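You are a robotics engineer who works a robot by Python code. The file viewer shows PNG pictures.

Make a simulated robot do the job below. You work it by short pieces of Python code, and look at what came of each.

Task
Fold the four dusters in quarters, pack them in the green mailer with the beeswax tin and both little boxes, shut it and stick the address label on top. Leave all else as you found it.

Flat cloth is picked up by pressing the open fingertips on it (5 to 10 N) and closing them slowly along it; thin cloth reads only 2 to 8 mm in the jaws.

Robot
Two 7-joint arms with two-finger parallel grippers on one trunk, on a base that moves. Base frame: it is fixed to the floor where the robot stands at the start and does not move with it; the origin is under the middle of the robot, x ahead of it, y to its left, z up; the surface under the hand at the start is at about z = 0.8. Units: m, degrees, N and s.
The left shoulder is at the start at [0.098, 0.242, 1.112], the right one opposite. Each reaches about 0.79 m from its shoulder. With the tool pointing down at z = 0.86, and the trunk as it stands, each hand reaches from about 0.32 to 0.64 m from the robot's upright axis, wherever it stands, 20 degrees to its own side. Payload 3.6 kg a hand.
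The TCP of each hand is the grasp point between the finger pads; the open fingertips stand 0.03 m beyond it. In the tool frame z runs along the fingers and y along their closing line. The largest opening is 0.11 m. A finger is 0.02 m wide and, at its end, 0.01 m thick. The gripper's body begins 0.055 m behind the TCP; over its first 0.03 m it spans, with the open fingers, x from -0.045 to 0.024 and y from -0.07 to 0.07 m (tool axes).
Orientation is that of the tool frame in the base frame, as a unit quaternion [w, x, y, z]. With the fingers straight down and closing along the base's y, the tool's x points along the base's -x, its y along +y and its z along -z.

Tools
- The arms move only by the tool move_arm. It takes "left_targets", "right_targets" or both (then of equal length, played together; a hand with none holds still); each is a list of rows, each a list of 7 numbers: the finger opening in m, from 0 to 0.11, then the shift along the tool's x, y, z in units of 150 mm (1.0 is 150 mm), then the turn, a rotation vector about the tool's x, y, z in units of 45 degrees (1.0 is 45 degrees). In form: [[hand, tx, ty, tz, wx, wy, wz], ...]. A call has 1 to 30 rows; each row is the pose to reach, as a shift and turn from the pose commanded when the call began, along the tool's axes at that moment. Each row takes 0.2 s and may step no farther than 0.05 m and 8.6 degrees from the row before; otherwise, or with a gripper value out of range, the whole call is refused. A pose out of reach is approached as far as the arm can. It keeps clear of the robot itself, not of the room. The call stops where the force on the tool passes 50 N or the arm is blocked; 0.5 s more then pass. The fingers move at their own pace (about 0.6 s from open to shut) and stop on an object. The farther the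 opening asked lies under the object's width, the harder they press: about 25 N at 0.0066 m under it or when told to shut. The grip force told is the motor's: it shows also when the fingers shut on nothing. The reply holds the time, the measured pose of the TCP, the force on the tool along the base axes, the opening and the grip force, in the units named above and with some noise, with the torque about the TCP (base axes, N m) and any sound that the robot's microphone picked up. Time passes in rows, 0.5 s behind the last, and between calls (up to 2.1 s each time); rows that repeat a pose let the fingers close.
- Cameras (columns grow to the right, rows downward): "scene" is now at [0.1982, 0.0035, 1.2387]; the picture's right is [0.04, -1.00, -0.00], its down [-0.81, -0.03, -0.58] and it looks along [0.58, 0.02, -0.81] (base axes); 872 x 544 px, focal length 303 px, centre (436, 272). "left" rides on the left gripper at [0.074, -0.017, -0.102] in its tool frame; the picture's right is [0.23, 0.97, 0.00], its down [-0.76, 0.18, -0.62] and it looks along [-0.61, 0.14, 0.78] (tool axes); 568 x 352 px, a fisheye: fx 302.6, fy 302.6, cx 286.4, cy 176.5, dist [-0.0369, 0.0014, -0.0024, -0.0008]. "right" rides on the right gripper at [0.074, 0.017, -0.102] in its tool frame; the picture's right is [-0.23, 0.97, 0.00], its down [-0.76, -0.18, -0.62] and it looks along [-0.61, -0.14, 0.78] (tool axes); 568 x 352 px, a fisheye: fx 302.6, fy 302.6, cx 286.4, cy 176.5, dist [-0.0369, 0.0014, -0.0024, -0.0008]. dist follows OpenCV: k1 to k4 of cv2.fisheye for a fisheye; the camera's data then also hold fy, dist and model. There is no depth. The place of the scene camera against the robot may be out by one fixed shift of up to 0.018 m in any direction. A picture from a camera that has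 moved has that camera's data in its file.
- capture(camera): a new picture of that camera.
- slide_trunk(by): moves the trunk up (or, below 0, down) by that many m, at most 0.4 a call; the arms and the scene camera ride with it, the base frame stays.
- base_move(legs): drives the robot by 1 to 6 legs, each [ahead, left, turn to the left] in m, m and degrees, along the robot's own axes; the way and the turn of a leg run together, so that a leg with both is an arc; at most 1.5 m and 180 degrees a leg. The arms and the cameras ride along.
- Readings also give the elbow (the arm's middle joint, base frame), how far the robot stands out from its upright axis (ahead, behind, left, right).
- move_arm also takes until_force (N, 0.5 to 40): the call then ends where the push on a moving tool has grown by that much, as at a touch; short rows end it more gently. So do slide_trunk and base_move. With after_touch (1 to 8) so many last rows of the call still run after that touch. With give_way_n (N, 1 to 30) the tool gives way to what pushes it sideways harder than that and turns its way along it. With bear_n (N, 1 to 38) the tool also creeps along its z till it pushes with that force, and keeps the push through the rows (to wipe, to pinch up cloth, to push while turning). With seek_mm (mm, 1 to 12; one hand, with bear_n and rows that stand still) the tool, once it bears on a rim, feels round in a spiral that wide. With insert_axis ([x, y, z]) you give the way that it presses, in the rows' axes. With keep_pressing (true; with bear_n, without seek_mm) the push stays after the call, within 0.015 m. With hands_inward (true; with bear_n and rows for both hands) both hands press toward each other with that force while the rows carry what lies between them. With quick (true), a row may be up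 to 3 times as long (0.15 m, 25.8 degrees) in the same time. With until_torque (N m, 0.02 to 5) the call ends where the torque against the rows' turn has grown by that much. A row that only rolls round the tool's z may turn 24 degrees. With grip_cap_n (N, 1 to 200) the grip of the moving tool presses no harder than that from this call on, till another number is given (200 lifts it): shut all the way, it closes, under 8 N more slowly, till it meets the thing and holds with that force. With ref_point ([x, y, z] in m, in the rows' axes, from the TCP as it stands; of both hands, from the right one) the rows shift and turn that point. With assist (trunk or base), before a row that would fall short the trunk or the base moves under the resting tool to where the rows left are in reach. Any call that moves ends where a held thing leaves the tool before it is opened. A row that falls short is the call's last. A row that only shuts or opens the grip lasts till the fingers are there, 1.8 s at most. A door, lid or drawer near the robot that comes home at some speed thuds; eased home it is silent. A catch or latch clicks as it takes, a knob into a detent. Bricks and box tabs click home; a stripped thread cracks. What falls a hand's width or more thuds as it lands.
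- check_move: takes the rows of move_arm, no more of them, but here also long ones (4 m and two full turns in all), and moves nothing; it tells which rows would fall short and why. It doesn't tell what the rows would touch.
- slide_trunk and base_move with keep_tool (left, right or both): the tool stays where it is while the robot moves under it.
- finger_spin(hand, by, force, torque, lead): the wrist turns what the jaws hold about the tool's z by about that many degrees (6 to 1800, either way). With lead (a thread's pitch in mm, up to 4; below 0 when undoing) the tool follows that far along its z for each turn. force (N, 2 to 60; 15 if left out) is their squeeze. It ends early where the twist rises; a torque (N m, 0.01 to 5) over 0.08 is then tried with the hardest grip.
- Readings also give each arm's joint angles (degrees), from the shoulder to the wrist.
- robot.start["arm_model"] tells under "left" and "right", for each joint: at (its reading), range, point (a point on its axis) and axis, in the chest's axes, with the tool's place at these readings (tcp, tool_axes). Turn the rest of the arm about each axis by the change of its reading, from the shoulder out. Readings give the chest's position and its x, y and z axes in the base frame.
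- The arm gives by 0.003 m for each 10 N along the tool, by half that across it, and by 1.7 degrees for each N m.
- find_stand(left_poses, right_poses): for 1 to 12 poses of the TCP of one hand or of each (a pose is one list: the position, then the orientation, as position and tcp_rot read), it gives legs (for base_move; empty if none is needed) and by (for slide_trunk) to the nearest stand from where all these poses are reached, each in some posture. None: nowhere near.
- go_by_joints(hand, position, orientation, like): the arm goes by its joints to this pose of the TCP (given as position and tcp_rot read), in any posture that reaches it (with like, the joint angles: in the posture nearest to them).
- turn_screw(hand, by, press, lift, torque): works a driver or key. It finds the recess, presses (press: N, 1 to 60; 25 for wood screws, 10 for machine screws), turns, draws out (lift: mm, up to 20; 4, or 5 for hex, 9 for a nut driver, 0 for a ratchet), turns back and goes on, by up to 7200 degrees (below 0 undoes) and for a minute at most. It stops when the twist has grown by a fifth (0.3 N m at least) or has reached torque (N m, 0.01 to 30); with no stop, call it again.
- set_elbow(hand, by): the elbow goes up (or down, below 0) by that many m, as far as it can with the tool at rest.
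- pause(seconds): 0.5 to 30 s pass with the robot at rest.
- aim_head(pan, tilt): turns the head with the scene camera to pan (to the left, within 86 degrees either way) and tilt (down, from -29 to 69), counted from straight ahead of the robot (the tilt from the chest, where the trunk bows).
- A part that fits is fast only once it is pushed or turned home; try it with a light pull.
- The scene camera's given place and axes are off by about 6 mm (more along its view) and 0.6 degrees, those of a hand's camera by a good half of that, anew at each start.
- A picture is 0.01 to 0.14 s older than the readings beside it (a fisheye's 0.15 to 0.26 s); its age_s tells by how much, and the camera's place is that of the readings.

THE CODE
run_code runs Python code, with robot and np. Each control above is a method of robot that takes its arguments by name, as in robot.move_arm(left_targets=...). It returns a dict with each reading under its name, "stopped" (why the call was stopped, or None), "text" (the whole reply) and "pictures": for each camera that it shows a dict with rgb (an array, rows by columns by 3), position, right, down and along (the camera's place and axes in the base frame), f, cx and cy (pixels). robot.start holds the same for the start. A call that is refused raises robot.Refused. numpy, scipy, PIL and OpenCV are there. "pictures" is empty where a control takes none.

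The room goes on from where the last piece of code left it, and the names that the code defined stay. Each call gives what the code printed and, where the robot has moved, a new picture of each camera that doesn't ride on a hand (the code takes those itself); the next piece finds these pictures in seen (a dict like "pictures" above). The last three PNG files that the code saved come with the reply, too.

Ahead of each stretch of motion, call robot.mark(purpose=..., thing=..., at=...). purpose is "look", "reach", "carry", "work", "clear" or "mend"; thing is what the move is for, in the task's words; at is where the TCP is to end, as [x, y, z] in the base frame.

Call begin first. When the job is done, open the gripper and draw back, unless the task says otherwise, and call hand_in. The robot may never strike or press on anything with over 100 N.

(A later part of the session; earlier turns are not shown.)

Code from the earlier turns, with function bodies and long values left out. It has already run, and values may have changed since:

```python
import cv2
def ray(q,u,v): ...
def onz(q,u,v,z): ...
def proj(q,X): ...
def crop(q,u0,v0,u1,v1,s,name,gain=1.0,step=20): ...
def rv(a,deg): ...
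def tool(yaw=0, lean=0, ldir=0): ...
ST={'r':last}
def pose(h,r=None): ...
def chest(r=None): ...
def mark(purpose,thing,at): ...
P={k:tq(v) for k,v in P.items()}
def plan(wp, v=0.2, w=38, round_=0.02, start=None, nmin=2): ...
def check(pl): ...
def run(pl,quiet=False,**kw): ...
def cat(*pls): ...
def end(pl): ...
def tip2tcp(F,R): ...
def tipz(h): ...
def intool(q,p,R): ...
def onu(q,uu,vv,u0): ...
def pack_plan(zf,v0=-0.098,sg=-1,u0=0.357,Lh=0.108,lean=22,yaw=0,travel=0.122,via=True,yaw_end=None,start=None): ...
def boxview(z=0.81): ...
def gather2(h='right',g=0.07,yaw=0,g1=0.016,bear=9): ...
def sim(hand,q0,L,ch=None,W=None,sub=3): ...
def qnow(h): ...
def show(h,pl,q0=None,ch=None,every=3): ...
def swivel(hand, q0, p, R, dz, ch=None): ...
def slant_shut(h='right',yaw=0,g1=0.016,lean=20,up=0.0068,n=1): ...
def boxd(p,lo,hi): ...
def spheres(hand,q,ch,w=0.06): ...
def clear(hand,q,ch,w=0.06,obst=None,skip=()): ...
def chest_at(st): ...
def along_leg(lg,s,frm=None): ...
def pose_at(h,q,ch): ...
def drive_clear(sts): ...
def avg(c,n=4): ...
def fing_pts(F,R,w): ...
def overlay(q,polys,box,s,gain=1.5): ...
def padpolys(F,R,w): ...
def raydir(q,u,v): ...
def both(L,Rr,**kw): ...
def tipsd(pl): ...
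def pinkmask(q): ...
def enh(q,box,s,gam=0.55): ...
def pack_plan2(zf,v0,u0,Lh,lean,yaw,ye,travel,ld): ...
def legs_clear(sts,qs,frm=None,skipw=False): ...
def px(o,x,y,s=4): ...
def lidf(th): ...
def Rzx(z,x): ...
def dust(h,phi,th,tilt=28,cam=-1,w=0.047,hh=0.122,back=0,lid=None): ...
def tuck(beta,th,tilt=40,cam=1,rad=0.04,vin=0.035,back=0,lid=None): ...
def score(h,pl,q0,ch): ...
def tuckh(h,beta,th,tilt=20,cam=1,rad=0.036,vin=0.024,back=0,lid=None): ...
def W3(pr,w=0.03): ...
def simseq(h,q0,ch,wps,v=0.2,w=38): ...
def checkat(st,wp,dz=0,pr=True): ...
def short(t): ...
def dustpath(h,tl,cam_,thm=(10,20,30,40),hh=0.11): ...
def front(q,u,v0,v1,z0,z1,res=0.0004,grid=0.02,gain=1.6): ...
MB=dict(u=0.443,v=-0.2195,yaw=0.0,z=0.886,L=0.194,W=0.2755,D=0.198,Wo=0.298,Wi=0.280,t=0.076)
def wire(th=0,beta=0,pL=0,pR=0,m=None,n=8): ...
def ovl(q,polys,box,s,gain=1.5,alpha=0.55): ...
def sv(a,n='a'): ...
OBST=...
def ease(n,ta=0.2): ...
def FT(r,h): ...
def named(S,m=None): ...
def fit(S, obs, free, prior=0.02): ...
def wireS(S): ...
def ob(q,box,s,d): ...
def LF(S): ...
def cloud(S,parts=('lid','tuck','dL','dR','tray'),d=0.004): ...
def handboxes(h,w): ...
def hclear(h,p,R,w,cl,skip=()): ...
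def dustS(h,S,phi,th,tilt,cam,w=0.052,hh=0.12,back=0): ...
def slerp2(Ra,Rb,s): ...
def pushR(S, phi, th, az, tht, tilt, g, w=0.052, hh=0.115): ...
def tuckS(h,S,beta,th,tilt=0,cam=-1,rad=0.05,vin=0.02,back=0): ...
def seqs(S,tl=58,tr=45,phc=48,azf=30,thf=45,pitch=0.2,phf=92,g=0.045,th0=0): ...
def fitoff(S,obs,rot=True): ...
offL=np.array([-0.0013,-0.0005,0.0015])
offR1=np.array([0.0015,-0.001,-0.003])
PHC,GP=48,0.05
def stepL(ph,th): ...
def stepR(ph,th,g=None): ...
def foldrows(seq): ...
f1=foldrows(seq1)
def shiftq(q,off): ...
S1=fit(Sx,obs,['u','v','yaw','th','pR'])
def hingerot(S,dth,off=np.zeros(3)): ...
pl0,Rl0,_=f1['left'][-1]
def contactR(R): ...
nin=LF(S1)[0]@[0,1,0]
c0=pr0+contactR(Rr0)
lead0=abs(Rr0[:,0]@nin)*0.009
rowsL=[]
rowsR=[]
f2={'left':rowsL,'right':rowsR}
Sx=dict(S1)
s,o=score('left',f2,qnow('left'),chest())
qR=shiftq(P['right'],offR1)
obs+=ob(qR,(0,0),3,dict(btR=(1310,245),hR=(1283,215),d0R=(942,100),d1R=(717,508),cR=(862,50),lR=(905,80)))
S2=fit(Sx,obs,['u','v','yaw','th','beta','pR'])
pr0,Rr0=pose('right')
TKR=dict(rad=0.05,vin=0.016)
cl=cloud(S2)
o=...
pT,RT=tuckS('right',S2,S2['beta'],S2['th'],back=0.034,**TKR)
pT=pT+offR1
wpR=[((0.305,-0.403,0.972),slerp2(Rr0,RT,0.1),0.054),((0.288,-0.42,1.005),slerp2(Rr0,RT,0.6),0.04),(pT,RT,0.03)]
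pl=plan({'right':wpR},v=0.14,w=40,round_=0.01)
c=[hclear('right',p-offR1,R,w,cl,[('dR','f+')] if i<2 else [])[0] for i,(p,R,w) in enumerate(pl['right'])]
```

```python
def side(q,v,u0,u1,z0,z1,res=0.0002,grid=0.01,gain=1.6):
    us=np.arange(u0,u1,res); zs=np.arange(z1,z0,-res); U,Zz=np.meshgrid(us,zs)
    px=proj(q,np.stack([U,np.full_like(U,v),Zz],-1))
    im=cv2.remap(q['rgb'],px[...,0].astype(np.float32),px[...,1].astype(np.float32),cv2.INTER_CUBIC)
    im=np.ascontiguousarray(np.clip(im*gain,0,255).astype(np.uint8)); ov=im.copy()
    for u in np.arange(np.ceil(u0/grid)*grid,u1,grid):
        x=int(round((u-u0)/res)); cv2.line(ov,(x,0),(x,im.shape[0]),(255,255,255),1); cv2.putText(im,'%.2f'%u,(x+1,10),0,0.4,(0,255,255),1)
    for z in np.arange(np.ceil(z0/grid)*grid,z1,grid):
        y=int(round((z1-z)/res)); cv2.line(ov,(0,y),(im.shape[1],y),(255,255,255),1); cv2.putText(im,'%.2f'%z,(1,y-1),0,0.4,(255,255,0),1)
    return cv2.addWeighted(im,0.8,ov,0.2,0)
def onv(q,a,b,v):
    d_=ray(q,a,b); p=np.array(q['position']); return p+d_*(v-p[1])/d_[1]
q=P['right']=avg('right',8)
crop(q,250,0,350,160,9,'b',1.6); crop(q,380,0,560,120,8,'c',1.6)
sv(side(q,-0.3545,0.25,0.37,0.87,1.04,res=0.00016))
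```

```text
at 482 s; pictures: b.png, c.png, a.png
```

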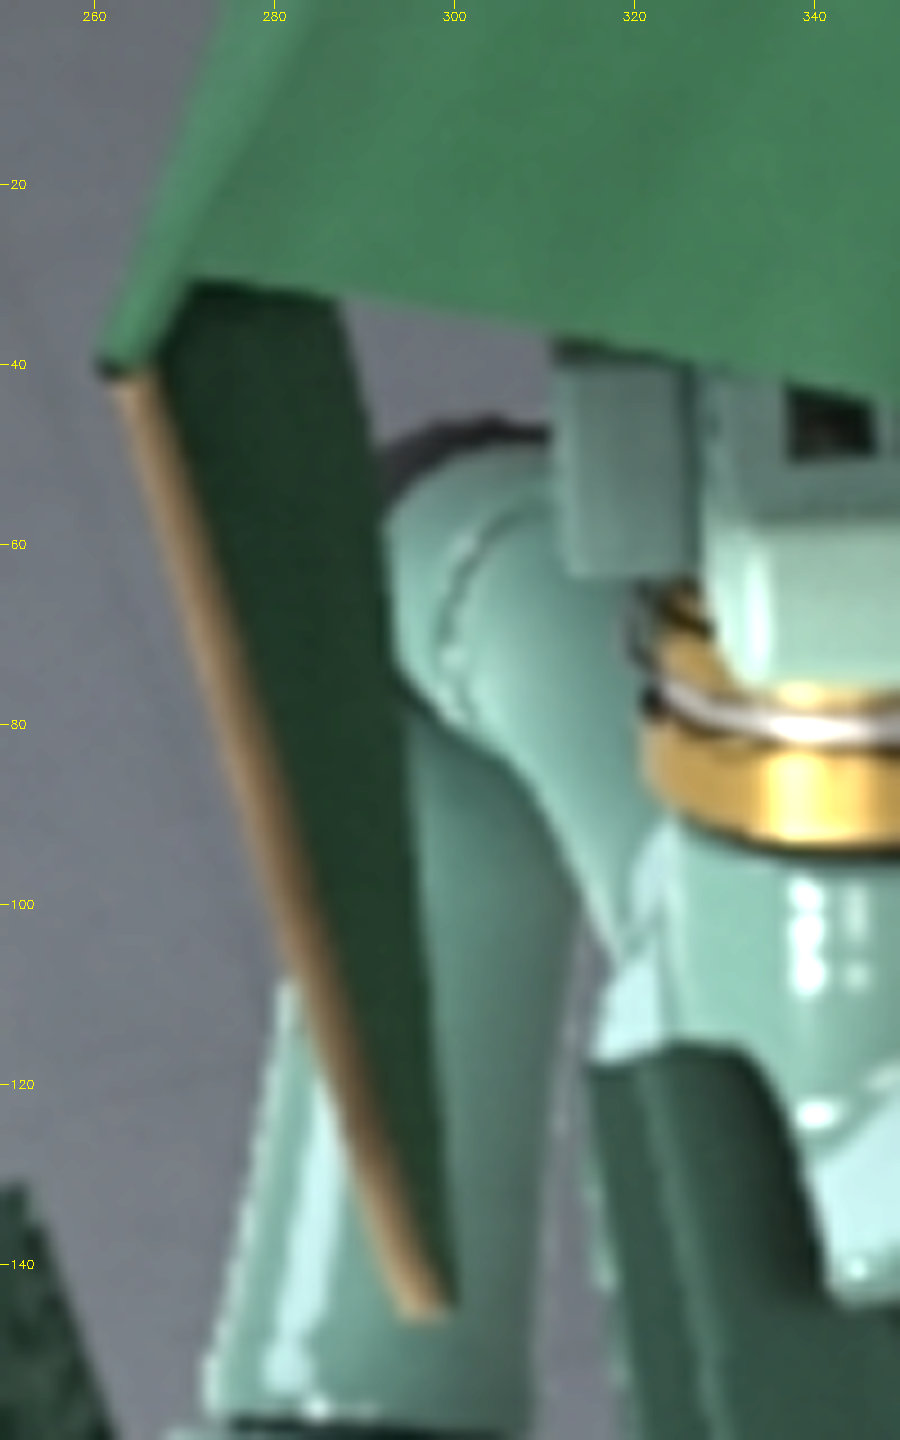

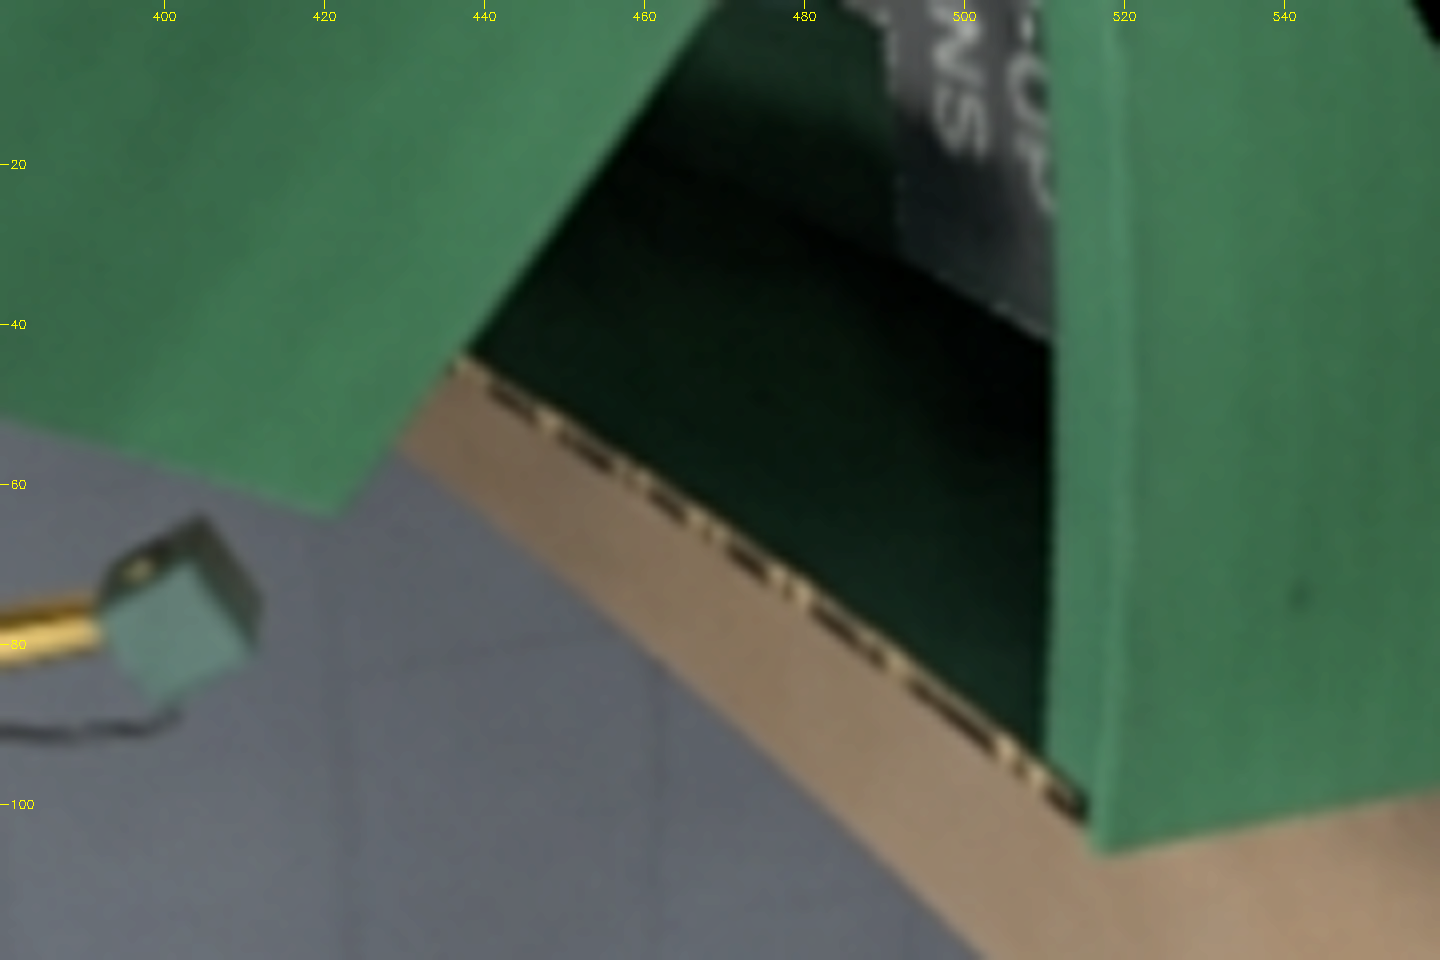

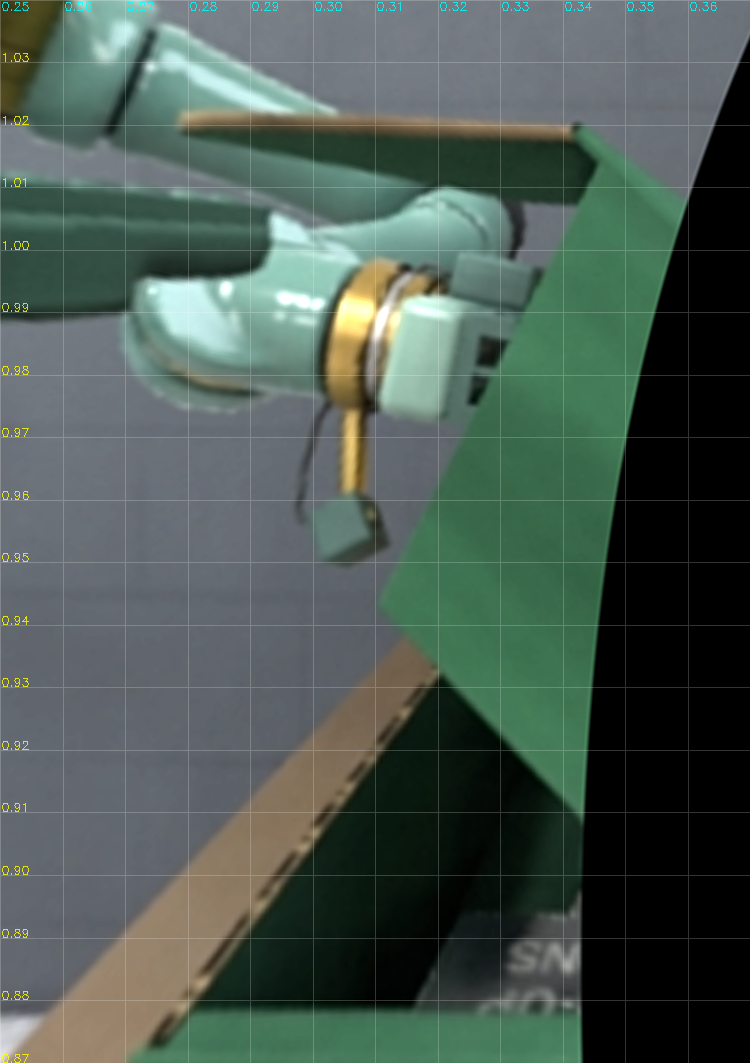

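```python
for zr in (0.882,0.885):
    print('rim z',zr,'inner side wall',[onz(q,a,b,zr)[:2].round(4) for a,b in ((510,0),(511,45),(510.3,88))],'outer corner',onz(q,518,106,zr)[:2].round(4))
    print('   front inner',[onz(q,a,b,zr)[:2].round(4) for a,b in ((437.5,43.5),(480,71.5),(510,94.5))],'front outer',[onz(q,a,b,zr)[:2].round(4) for a,b in ((436,46.5),(479,75),(510,99))])
for vw in (-0.359,-0.356):
    vt=vw+0.008; vd=vw+0.003
    C=onv(q,264.3,41,vt); tp=[onv(q,a,b,vt) for a,b in ((270.5,64),(281,97),(292,132))]
    d0=onv(q,270.5,30.5,vd); d1=onv(q,421.5,64,vw-0.001); e2=onv(q,468,0,vw)
    print(vw,'crease',C.round(4),'tuck',[x.round(4) for x in tp],'abs angle',np.degrees(np.arctan2(C[0]-tp[2][0],tp[2][2]-C[2])).round(1))
    th_=np.degrees(np.arctan2(e2[0]-d1[0],d1[2]-e2[2])); eh,en=lidf(th_)
    print('   th from outer edge',th_.round(1),'d0',np.round([(d0-C)@eh,(d0-C)@en],4),'d1',np.round([(d1-C)@eh,(d1-C)@en],4),'hinge',(C-eh*0.1925).round(4))
    eh,en=lidf(45); print('   th 45: d0',np.round([(d0-C)@eh,(d0-C)@en],4),'d1',np.round([(d1-C)@eh,(d1-C)@en],4),'hinge',(C-eh*0.1925).round(4))
print(pose('right'))
# finger thickness from the picture
p_,R_=pose('right'); w_=ST['r']['right_width']
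polys=[([p_+R_@[0.01,s*(w_/2+y),z] for y,z in ((0,0.03),(0.01,0.03),(0.01,0.004),(0.016,0.004),(0.016,-0.05),(0,-0.05))],(255,255,0)) for s in (1,-1)]
sv(ovl(q,polys,(190,90,400,260),6,1.6,0.6))
```

```text
rim z 0.882 inner side wall [array([ 0.3437, -0.3599]), array([ 0.3159, -0.3584]), array([ 0.2878, -0.3587])] outer corner [ 0.2802 -0.3683]
   front inner [array([ 0.283 , -0.2481]), array([ 0.2833, -0.3209]), array([ 0.2833, -0.3589])] front outer [array([ 0.2788, -0.2439]), array([ 0.2799, -0.3195]), array([ 0.2803, -0.3593])]
rim z 0.885 inner side wall [array([ 0.3444, -0.3634]), array([ 0.3173, -0.362 ]), array([ 0.2899, -0.3623])] outer corner [ 0.2825 -0.3716]
   front inner [array([ 0.2853, -0.2544]), array([ 0.2855, -0.3254]), array([ 0.2856, -0.3624])] front outer [array([ 0.2811, -0.2504]), array([ 0.2822, -0.324 ]), array([ 0.2826, -0.3628])]
-0.359 crease [ 0.3409 -0.351   1.0191] tuck [array([ 0.3282, -0.351 ,  1.0201]), array([ 0.3089, -0.351 ,  1.0207]), array([ 0.2863, -0.351 ,  1.0213])] abs angle 87.7
   th from outer edge 43.2 d0 [-0.0072 -0.0003] d1 [-0.0345  0.071 ] hinge [ 0.4727 -0.351   0.8788]
   th 45: d0 [-0.0072 -0.0001] d1 [-0.0323  0.072 ] hinge [ 0.477 -0.351  0.883]
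-0.356 crease [ 0.3403 -0.348   1.0195] tuck [array([ 0.3274, -0.348 ,  1.0205]), array([ 0.3076, -0.348 ,  1.0211]), array([ 0.2846, -0.348 ,  1.0217])] abs angle 87.7
   th from outer edge 43.2 d0 [-0.0073 -0.0003] d1 [-0.0352  0.0725] hinge [ 0.4721 -0.348   0.8792]
   th 45: d0 [-0.0073 -0.0001] d1 [-0.033   0.0736] hinge [ 0.4764 -0.348   0.8834]
(array([ 0.2936, -0.3993,  1.0223]), array([[ 0.9977, -0.0663, -0.0135],
       [ 0.0132, -0.0054,  0.9999],
       [-0.0664, -0.9978, -0.0045]]))
at 482 s; pictures: a.png
```

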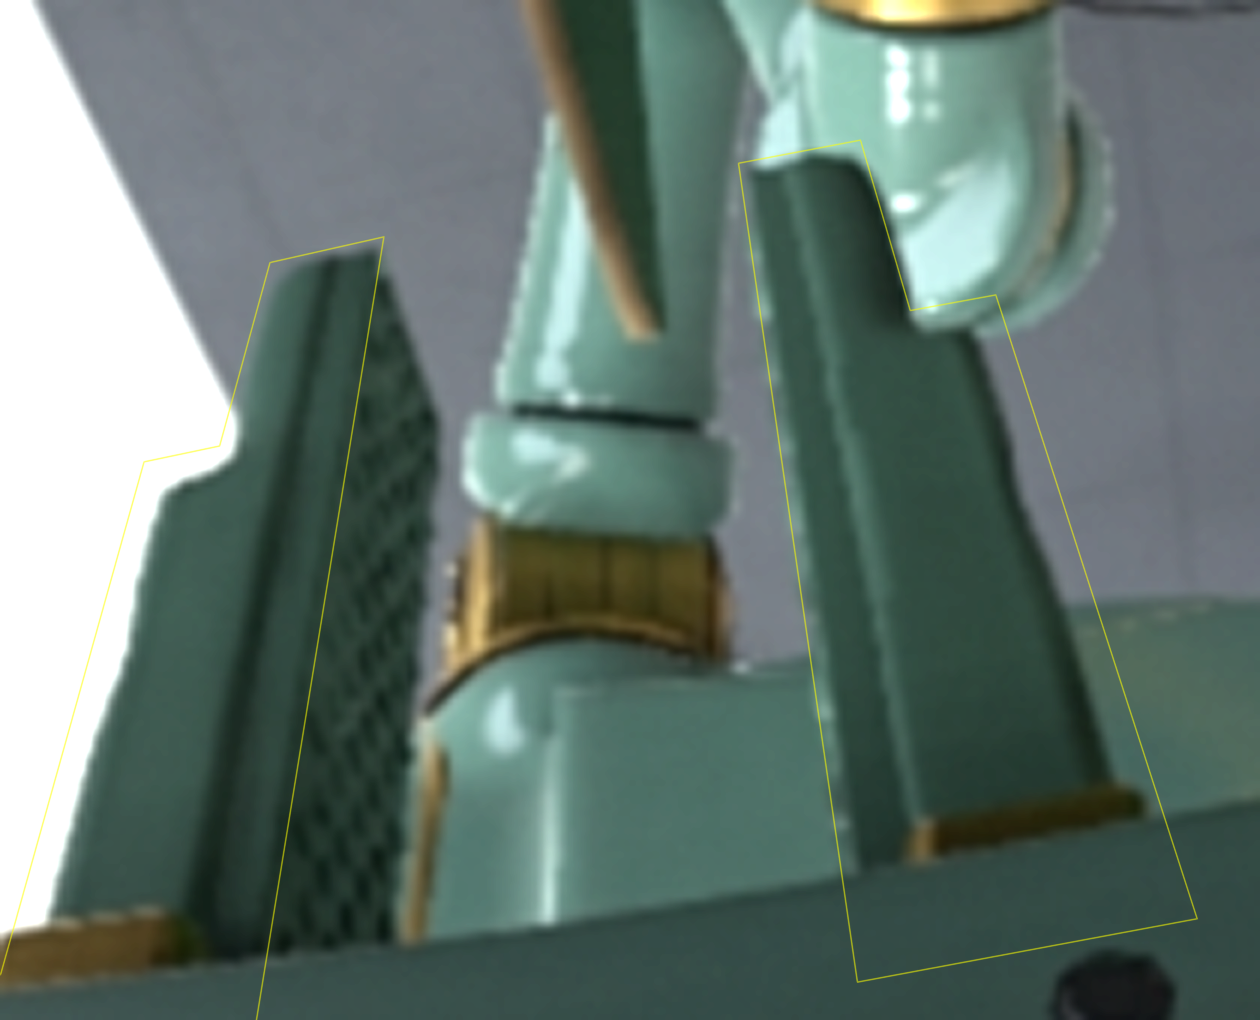

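```python
SR=dict(u=0.4759,v=-0.2183,yaw=0.4,th=45,beta=42.7,pL=93,pR=88); offR=np.array([0,0,-0.003])
TKR=dict(rad=0.051,vin=0.0165)
def stepT(beta,th,g=0.0): p,R=tuckS('right',SR,beta,th,**TKR); return (p+offR,R,g)
gT=stepT(42.7,45); print(gT[0],gT[0]+gT[1][:,2]*0.03)
r=run(plan({'right':[(gT[0],gT[1],0.016)]},v=0.08),quiet=True); print(r['stopped'],FT(r,'right')); FR0=FT(r,'right')
mark('work','green mailer',stepT(104,70.5)[0])
r=run({'right':[gT]}); print(FT(r,'left'),FT(r,'right'))
P['right']=avg('right',3)
sv(ovl(shiftq(P['right'],offR),wireS(SR),(0,0,568,352),3,1.5,0.4),'c')
```

```text
[ 0.2898 -0.3659  1.0212] [ 0.2896 -0.3359  1.0212]
None (array([-0.08, -0.29,  0.1 ]), array([-0.001, -0.041, -0.06 ]))
t 484.6 stopped None stand [-0.187 -0.228  0.4  ] chest z 1.1381 out [0.58, 0.31, 0.48, 0.57]
  L [ 0.3195 -0.0893  0.9417] z [ 0.98  0.06 -0.18] x [-0.18 -0.06 -0.98] w 0.0023 g 25.1 F [-1.6 -0.8  5. ] el [0.14 0.19 1.02] q [  77   38 -101  131   22 -122  143]
  R [ 0.2899 -0.3661  1.0206] z [-0.01  1.    0.  ] x [ 1.    0.01 -0.04] w 0.0018 g 25.0 F [-0.1 -0.5 -0.3] el [ 0.07 -0.73  1.07] q [ 77  62 -80 105 -20  56 -24]
  >> right joints allow a turn about the tool's z of: [230.0, -170.0]
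  >> stops so far: 1, the hardest at 60 N
(array([-1.58, -0.8 ,  5.  ]), array([ 0.062, -0.184,  0.37 ])) (array([-0.14, -0.48, -0.3 ]), array([-0.037,  0.052, -0.03 ]))
at 485 s; pictures: scene, c.png
```

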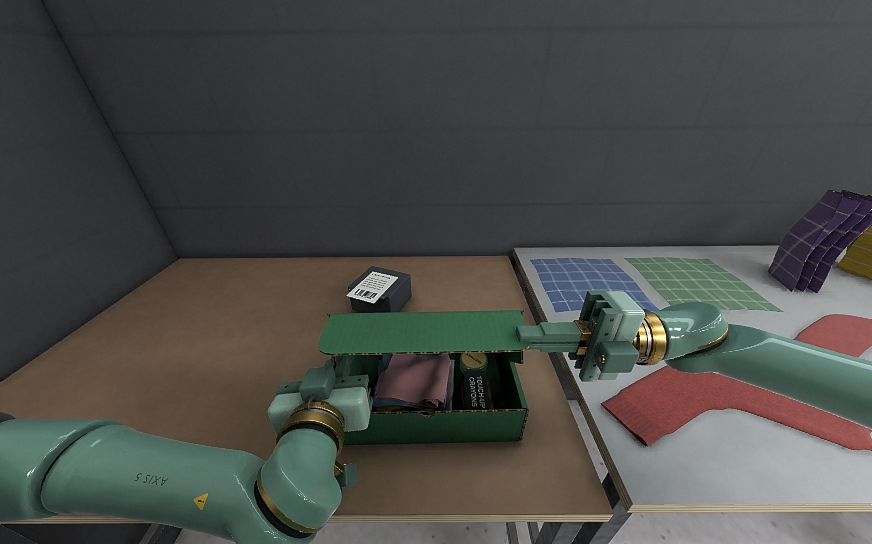

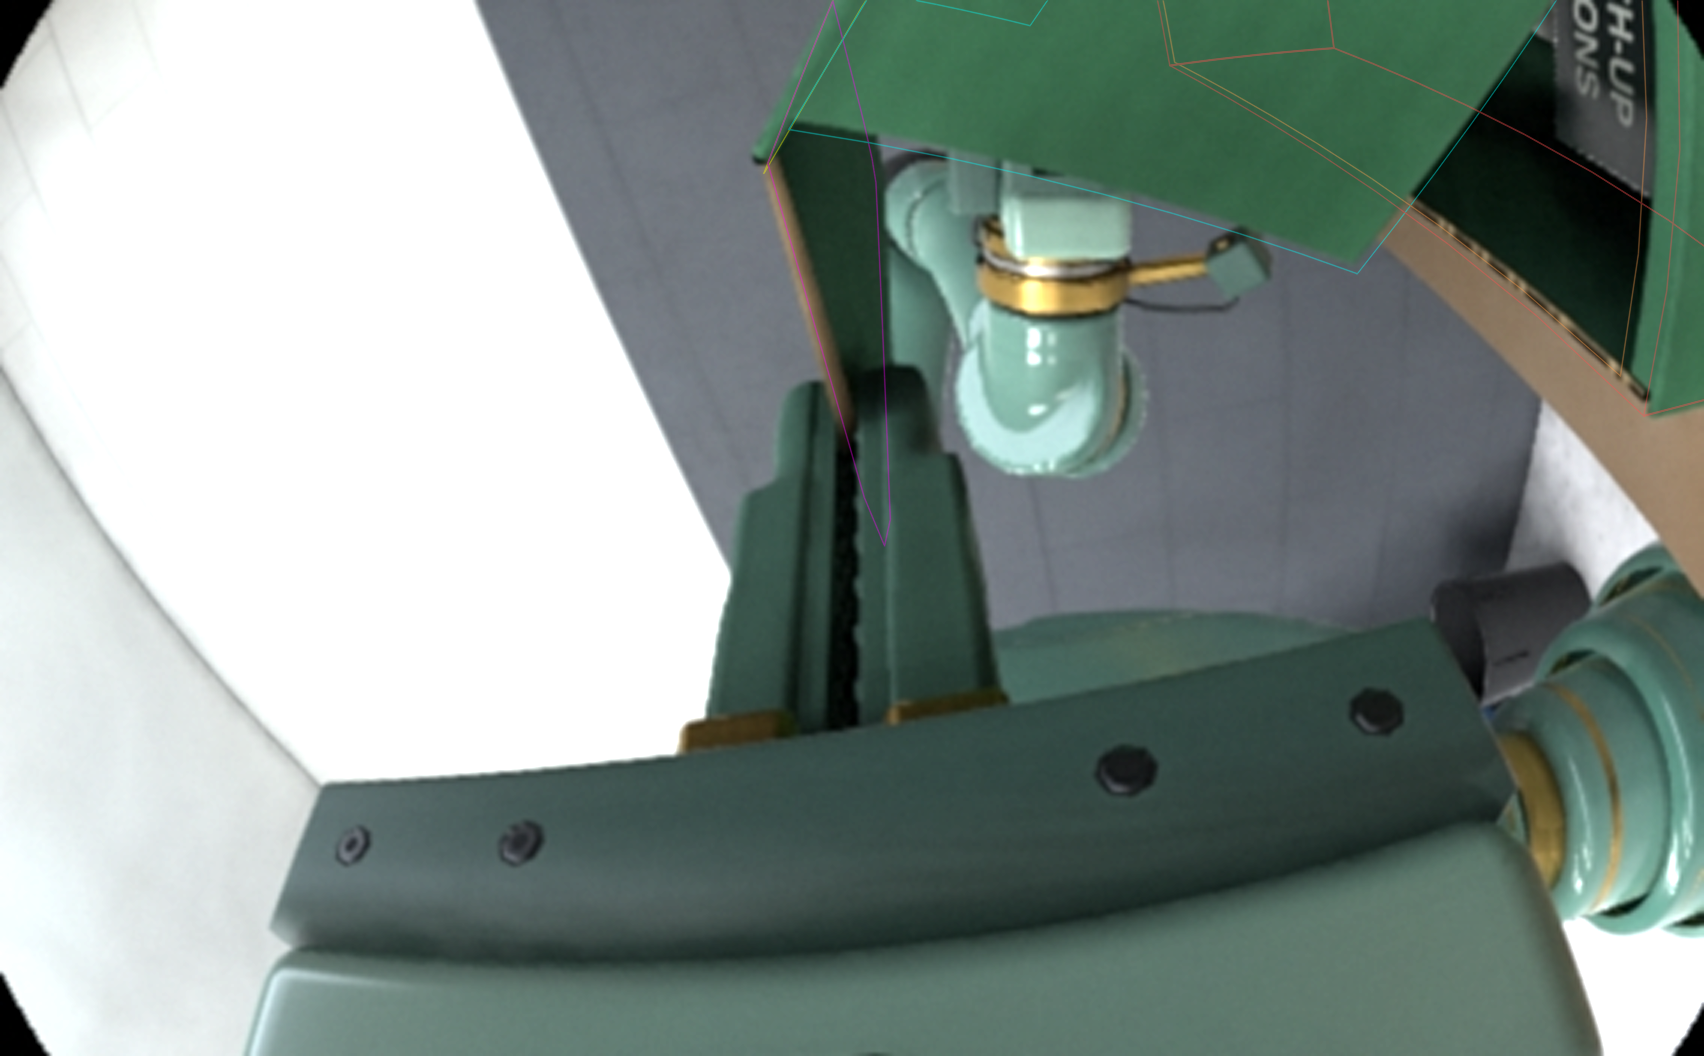

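```python
pl0,Rl0=pose('left')
R_pr=tool(0,12,0)
def lidpt(S,th,hh,v=0,up=0):
    eh,en=lidf(th); Rz,o=LF(S); return Rz@(np.array([0,v,MB['z']])+eh*hh-en*up)+o
hover=tip2tcp(lidpt(SR,63,0.165,up=0.028),R_pr)
pA=plan({'left':[(pl0+[-0.004,0.003,0],Rl0,0.018),(pl0+[-0.045,0.004,-0.002],Rl0,0.018),(pl0+[-0.048,0.04,0.012],slerp2(Rl0,R_pr,0.1),0.018)]},v=0.1,round_=0.006)
pB=plan({'left':[((0.283,-0.035,1.01),slerp2(Rl0,R_pr,0.55),0.018),((0.305,-0.07,1.065),slerp2(Rl0,R_pr,0.85),0.018),((0.32,-0.15,1.055),R_pr,0.018),(hover,R_pr,0.018)]},v=0.14,w=36,start=end(pA),round_=0.015)
n=len(pB['left']); ss=ease(n,0.2)
def bt(s_): return (42.7+(105.5-42.7)*min(1,s_/0.92),45+18*s_**1.8)
pB['right']=[stepT(*bt(s_)) for s_ in ss]
Sx=dict(SR); print(n,[hclear('left',*x,cloud(Sx),[('dL','f+'),('dL','f-')] if i<4 else [])[0] for i,x in enumerate(pA['left'])])
for i,s_ in enumerate(ss):
    Sx['beta'],Sx['th']=bt(s_); cl=cloud(Sx); a=pB['right'][i]
    print(np.round(bt(s_),1),hclear('left',*pB['left'][i],cl),hclear('right',a[0]-offR,a[1],0.002,cl,[('tuck','f+'),('tuck','f-')]))
o=show('left',cat(pA,{'left':pB['left']}),every=4); o=show('right',pB,every=5)
check(cat(pA,{'left':pB['left']})); check({'right':pB['right']+[stepT(105,67),stepT(103,70.5)]})
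```

```text
15 [0.0259, 0.0301, 0.0384, 0.0412, 0.0155, 0.021]
[43.6 45. ] (0.022, 'dL', 'f-') (0.0372, 'dR', 'f+u')
[46.5 45.1] (0.0219, 'tuck', 'body') (0.0354, 'dR', 'f+u')
[51.2 45.4] (0.0238, 'tuck', 'body') (0.0325, 'dR', 'f+u')
[56.9 46.1] (0.0232, 'tuck', 'f-u') (0.029, 'dR', 'f+u')
[62.6 47. ] (0.0239, 'tuck', 'f-u') (0.0254, 'dR', 'f+u')
[68.3 48.1] (0.023, 'tuck', 'f-') (0.0216, 'dR', 'f+u')
[74.  49.4] (0.0155, 'lid', 'f-') (0.0173, 'dR', 'f+u')
[79.7 51. ] (0.026, 'lid', 'f-') (0.013, 'dR', 'f+u')
[85.4 52.7] (0.0302, 'tuck', 'f-') (0.0089, 'dR', 'f+u')
[91.1 54.7] (0.0305, 'lid', 'f+') (0.005, 'dR', 'f+u')
[96.7 56.8] (0.0316, 'lid', 'f+') (0.002, 'dR', 'f+u')
[102.4  59.2] (0.0301, 'tuck', 'f-') (0.0016, 'dR', 'f+u')
[105.5  61.2] (0.0278, 'lid', 'f-') (-0.0009, 'dR', 'f+')
[105.5  62.6] (0.0234, 'lid', 'f-') (-0.0009, 'dR', 'f+')
[105.5  63. ] (0.0216, 'lid', 'f-') (-0.0009, 'dR', 'f+')
0 [ 0.314 -0.087  0.942] el [0.14 0.19 1.02] wr [ 0.13 -0.1   0.98] q [  77   38 -101  132   22 -123  143] err 0.0 margin 12 j 4
4 [ 0.272 -0.055  0.951] el [0.11 0.22 1.03] wr [ 0.09 -0.07  1.  ] q [  75   47  -99  144   28 -126  142] err 0.0 margin 0 j 4
8 [ 0.277 -0.042  0.982] el [0.11 0.24 1.08] wr [ 0.12 -0.05  1.08] q [  86   51  -87  146   60 -119  133] err 0.0 margin -2 j 4
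12 [ 0.296 -0.056  1.044] el [0.14 0.22 1.15] wr [ 0.2  -0.06  1.21] q [ 105   46  -78  128  110 -117  119] err 0.0 margin 16 j 4
16 [ 0.319 -0.144  1.054] el [0.19 0.13 1.18] wr [ 0.28 -0.14  1.24] q [ 110   26  -82  102  129 -120  117] err 0.0 margin 35 j 5
20 [ 0.335 -0.219  1.015] el [0.21 0.05 1.16] wr [ 0.3  -0.22  1.2 ] q [ 105   12  -83   91  122 -117  116] err 0.0 margin 35 j 2
0 [ 0.29  -0.366  1.02 ] el [ 0.07 -0.73  1.07] wr [ 0.29 -0.56  1.02] q [ 77  62 -80 105 -21  56 -25] err 0.0 margin 39 j 4
5 [ 0.288 -0.366  0.989] el [ 0.06 -0.73  1.05] wr [ 0.29 -0.56  0.99] q [ 69  60 -75 103 -25  57 -54] err 0.0 margin 41 j 4
10 [ 0.293 -0.366  0.943] el [ 0.06 -0.71  1.01] wr [ 0.29 -0.56  0.94] q [ 59  56 -68  97 -32  61 -94] err 0.0 margin 47 j 4
14 [ 0.295 -0.366  0.92 ] el [ 0.06 -0.7   0.99] wr [ 0.3  -0.56  0.92] q [  55   54  -65   93  -35   64 -111] err 0.0 margin 50 j 4
check: 21 rows left hand would fall short: row 6, 7, 8, 9, 10, 11, 12, 13 (row 6: joint 4 at its end (1 is at the shoulder); short by 0.005 m and 1.0 degrees; another posture of the arm reaches the last pose; with assist the robot looks for a place from which the rows are in reach)
check: 17 rows every row is in reach
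at 485 s; pictures: scene
```

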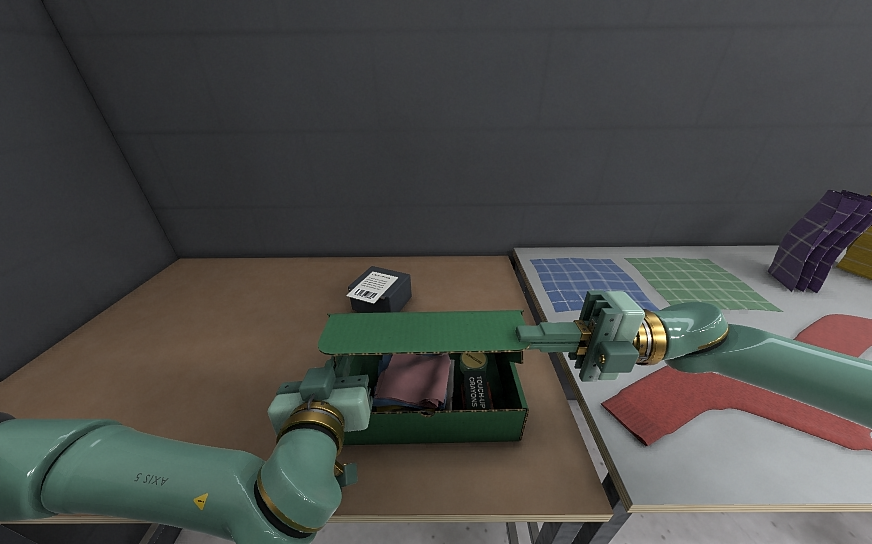

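```python
pA=plan({'left':[(pl0+[-0.004,0.003,0],Rl0,0.018),(pl0+[-0.040,0.004,-0.006],Rl0,0.018),(pl0+[-0.036,0.04,-0.002],slerp2(Rl0,R_pr,0.04),0.018)]},v=0.1,round_=0.005)
pB=plan({'left':[((0.305,-0.025,0.965),slerp2(Rl0,R_pr,0.22),0.018),((0.32,-0.02,1.025),slerp2(Rl0,R_pr,0.62),0.018),((0.325,-0.065,1.072),slerp2(Rl0,R_pr,0.88),0.018),((0.328,-0.15,1.055),R_pr,0.018),(hover,R_pr,0.018)]},v=0.15,w=38,start=end(pA),round_=0.015)
n=len(pB['left']); ss=ease(n,0.2)
pB['right']=[stepT(*bt(s_)) for s_ in ss]
Sx=dict(SR); cA=[hclear('left',*x,cloud(Sx)) for i,x in enumerate(pA['left'])]; print(n,cA)
cB=[]
for i,s_ in enumerate(ss):
    Sx['beta'],Sx['th']=bt(s_); cB.append(hclear('left',*pB['left'][i],cloud(Sx))[0])
print(cB)
o=show('left',cat(pA,{'left':pB['left']}),every=3)
ok=check(cat(pA,{'left':pB['left']}))
```

```text
15 [(0.0073, 'dL', 'f+u'), (0.0076, 'dL', 'f-'), (0.0057, 'dL', 'f-'), (0.0008, 'dL', 'f-'), (0.0137, 'dL', 'f-'), (0.0193, 'dL', 'f-')]
[0.0229, 0.014, 0.0013, 0.0106, 0.0344, 0.0348, 0.0257, 0.0234, 0.0341, 0.0353, 0.0361, 0.0348, 0.0306, 0.0242, 0.0216]
0 [ 0.314 -0.087  0.941] el [0.14 0.19 1.02] wr [ 0.13 -0.1   0.98] q [  77   38 -101  132   22 -122  143] err 0.0 margin 12 j 4
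3 [ 0.281 -0.071  0.937] el [0.12 0.2  1.01] wr [ 0.1  -0.08  0.97] q [  73   42 -102  138   21 -127  144] err 0.0 margin 5 j 4
6 [ 0.288 -0.044  0.945] el [0.11 0.23 1.04] wr [ 0.1  -0.05  1.  ] q [  79   49 -102  141   24 -119  141] err 0.0 margin 3 j 4
9 [ 0.311 -0.023  0.991] el [0.1  0.25 1.12] wr [ 0.16 -0.03  1.1 ] q [  97   55  -92  139   63 -104  123] err 0.0 margin 4 j 4
12 [ 0.322 -0.037  1.043] el [0.12 0.23 1.17] wr [ 0.22 -0.04  1.21] q [ 111   49  -87  124  104 -106  110] err 0.0 margin 20 j 4
15 [ 0.327 -0.108  1.063] el [0.17 0.16 1.21] wr [ 0.27 -0.11  1.25] q [ 117   32  -89  106  126 -111  109] err 0.0 margin 37 j 5
18 [ 0.332 -0.188  1.033] el [0.2  0.09 1.2 ] wr [ 0.29 -0.19  1.22] q [ 114   18  -91   95  126 -109  111] err 0.0 margin 38 j 5
20 [ 0.335 -0.219  1.015] el [0.21 0.06 1.19] wr [ 0.3  -0.22  1.2 ] q [ 112   12  -91   91  123 -107  112] err 0.0 margin 35 j 2
check: 21 rows every row is in reach
at 485 s; pictures: scene
```

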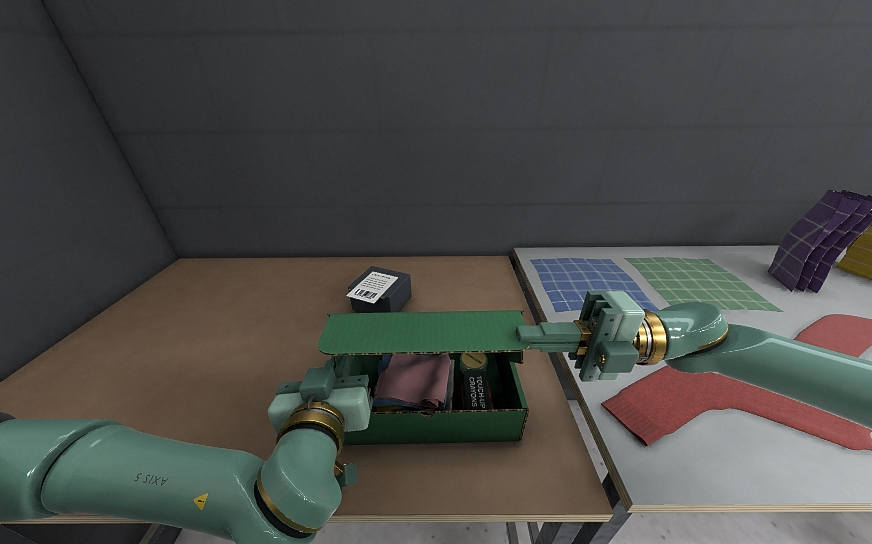

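```python
pA=plan({'left':[(pl0+[-0.004,0.003,0],Rl0,0.018),(pl0+[-0.046,0.003,-0.016],Rl0,0.018),(pl0+[-0.038,0.045,-0.014],slerp2(Rl0,R_pr,0.02),0.018)]},v=0.1,round_=0.004)
pB=plan({'left':[((0.318,-0.004,0.95),slerp2(Rl0,R_pr,0.16),0.018),((0.33,-0.004,1.02),slerp2(Rl0,R_pr,0.58),0.018),((0.33,-0.06,1.07),slerp2(Rl0,R_pr,0.88),0.018),((0.33,-0.15,1.055),R_pr,0.018),(hover,R_pr,0.018)]},v=0.15,w=38,start=end(pA),round_=0.013)
n=len(pB['left']); ss=ease(n,0.2)
pB['right']=[stepT(*bt(s_)) for s_ in ss]
Sx=dict(SR); Sx['pL']=90; cA=[hclear('left',*x,cloud(Sx))[0] for i,x in enumerate(pA['left'])]; print(n,cA)
cB=[]
for i,s_ in enumerate(ss):
    Sx['beta'],Sx['th']=bt(s_); cB.append(hclear('left',*pB['left'][i],cloud(Sx))[0])
print(cB)
s,o=score('left',cat(pA,{'left':pB['left']}),qnow('left'),chest()); print(s,min(clear('left',x[0],chest(),0.018,{'table':OBST['table']}) for x in o))
ok=check(cat(pA,{'left':pB['left']}))
if ok and min(cA)>0.003 and min(cB)>0.01:
    mark('clear','green mailer',pA['left'][-1][0])
    r=run(pA,quiet=True); print(r['stopped'],FT(r,'left'),FT(r,'right'))
    if not r['stopped']:
        mark('work','green mailer',pB['right'][-1][0])
        r=run(pB); print(FT(r,'left'),FT(r,'right'))
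        for h in ('left','right'): P[h]=avg(h,4)
        P['s']=avg('scene',3)
        sv(ovl(P['left'],wireS(Sx),(0,0,568,352),3,1.5,0.4),'b'); sv(ovl(shiftq(P['right'],offR),wireS(Sx),(0,0,568,352),3,1.5,0.4),'c'); sv(ovl(P['s'],wireS(Sx),(260,200,620,480),4,1.5,0.4),'a')
```

```text
16 [0.0036, 0.0057, 0.0084, 0.0148, 0.0103, 0.0172, 0.0219]
[0.0249, 0.0352, 0.0172, 0.0134, 0.0169, 0.0391, 0.0441, 0.0322, 0.0286, 0.0357, 0.0371, 0.0385, 0.0373, 0.0318, 0.0245, 0.0216]
{'m': 4, 'j': 4, 'q6': 93, 'err': np.float64(0.0), 'step': 15, 'elz': np.float64(1.0)} (0.044, 'table', 'cam')
check: 23 rows every row is in reach
None (array([-1.27, -2.24,  0.5 ]), array([0.052, 0.037, 0.29 ])) (array([ 0.65, -0.29,  0.6 ]), array([-0.021, -0.036, -0.08 ]))
t 490.6 stopped None stand [-0.187 -0.228  0.4  ] chest z 1.1376 out [0.56, 0.31, 0.34, 0.55]
  L [ 0.3373 -0.2197  1.0152] z [ 0.2   0.   -0.98] x [-0.98 -0.01 -0.2 ] w 0.0182 g 0.2 F [ 0.3 -0.6  0.4] el [0.2  0.05 1.21] q [ 117   12  -97   90  125 -100  108]
  R [ 0.2955 -0.3655  0.9203] z [-0.01  1.   -0.01] x [0.21 0.01 0.98] w 0.0021 g 24.9 F [-0.2 -0.8  0. ] el [ 0.06 -0.7   0.99] q [  55   54  -65   94  -35   63 -109]
  >> left joints allow a turn about the tool's z of: [310.0, -100.0]
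  >> right joints allow a turn about the tool's z of: [330.0, -70.0]
  >> stops so far: 1, the hardest at 60 N
(array([ 0.34, -0.62,  0.4 ]), array([0.061, 0.066, 0.01 ])) (array([-0.22, -0.77,  0.  ]), array([-0.233,  0.348, -0.01 ]))
at 491 s; pictures: scene, b.png, c.png, a.png
```

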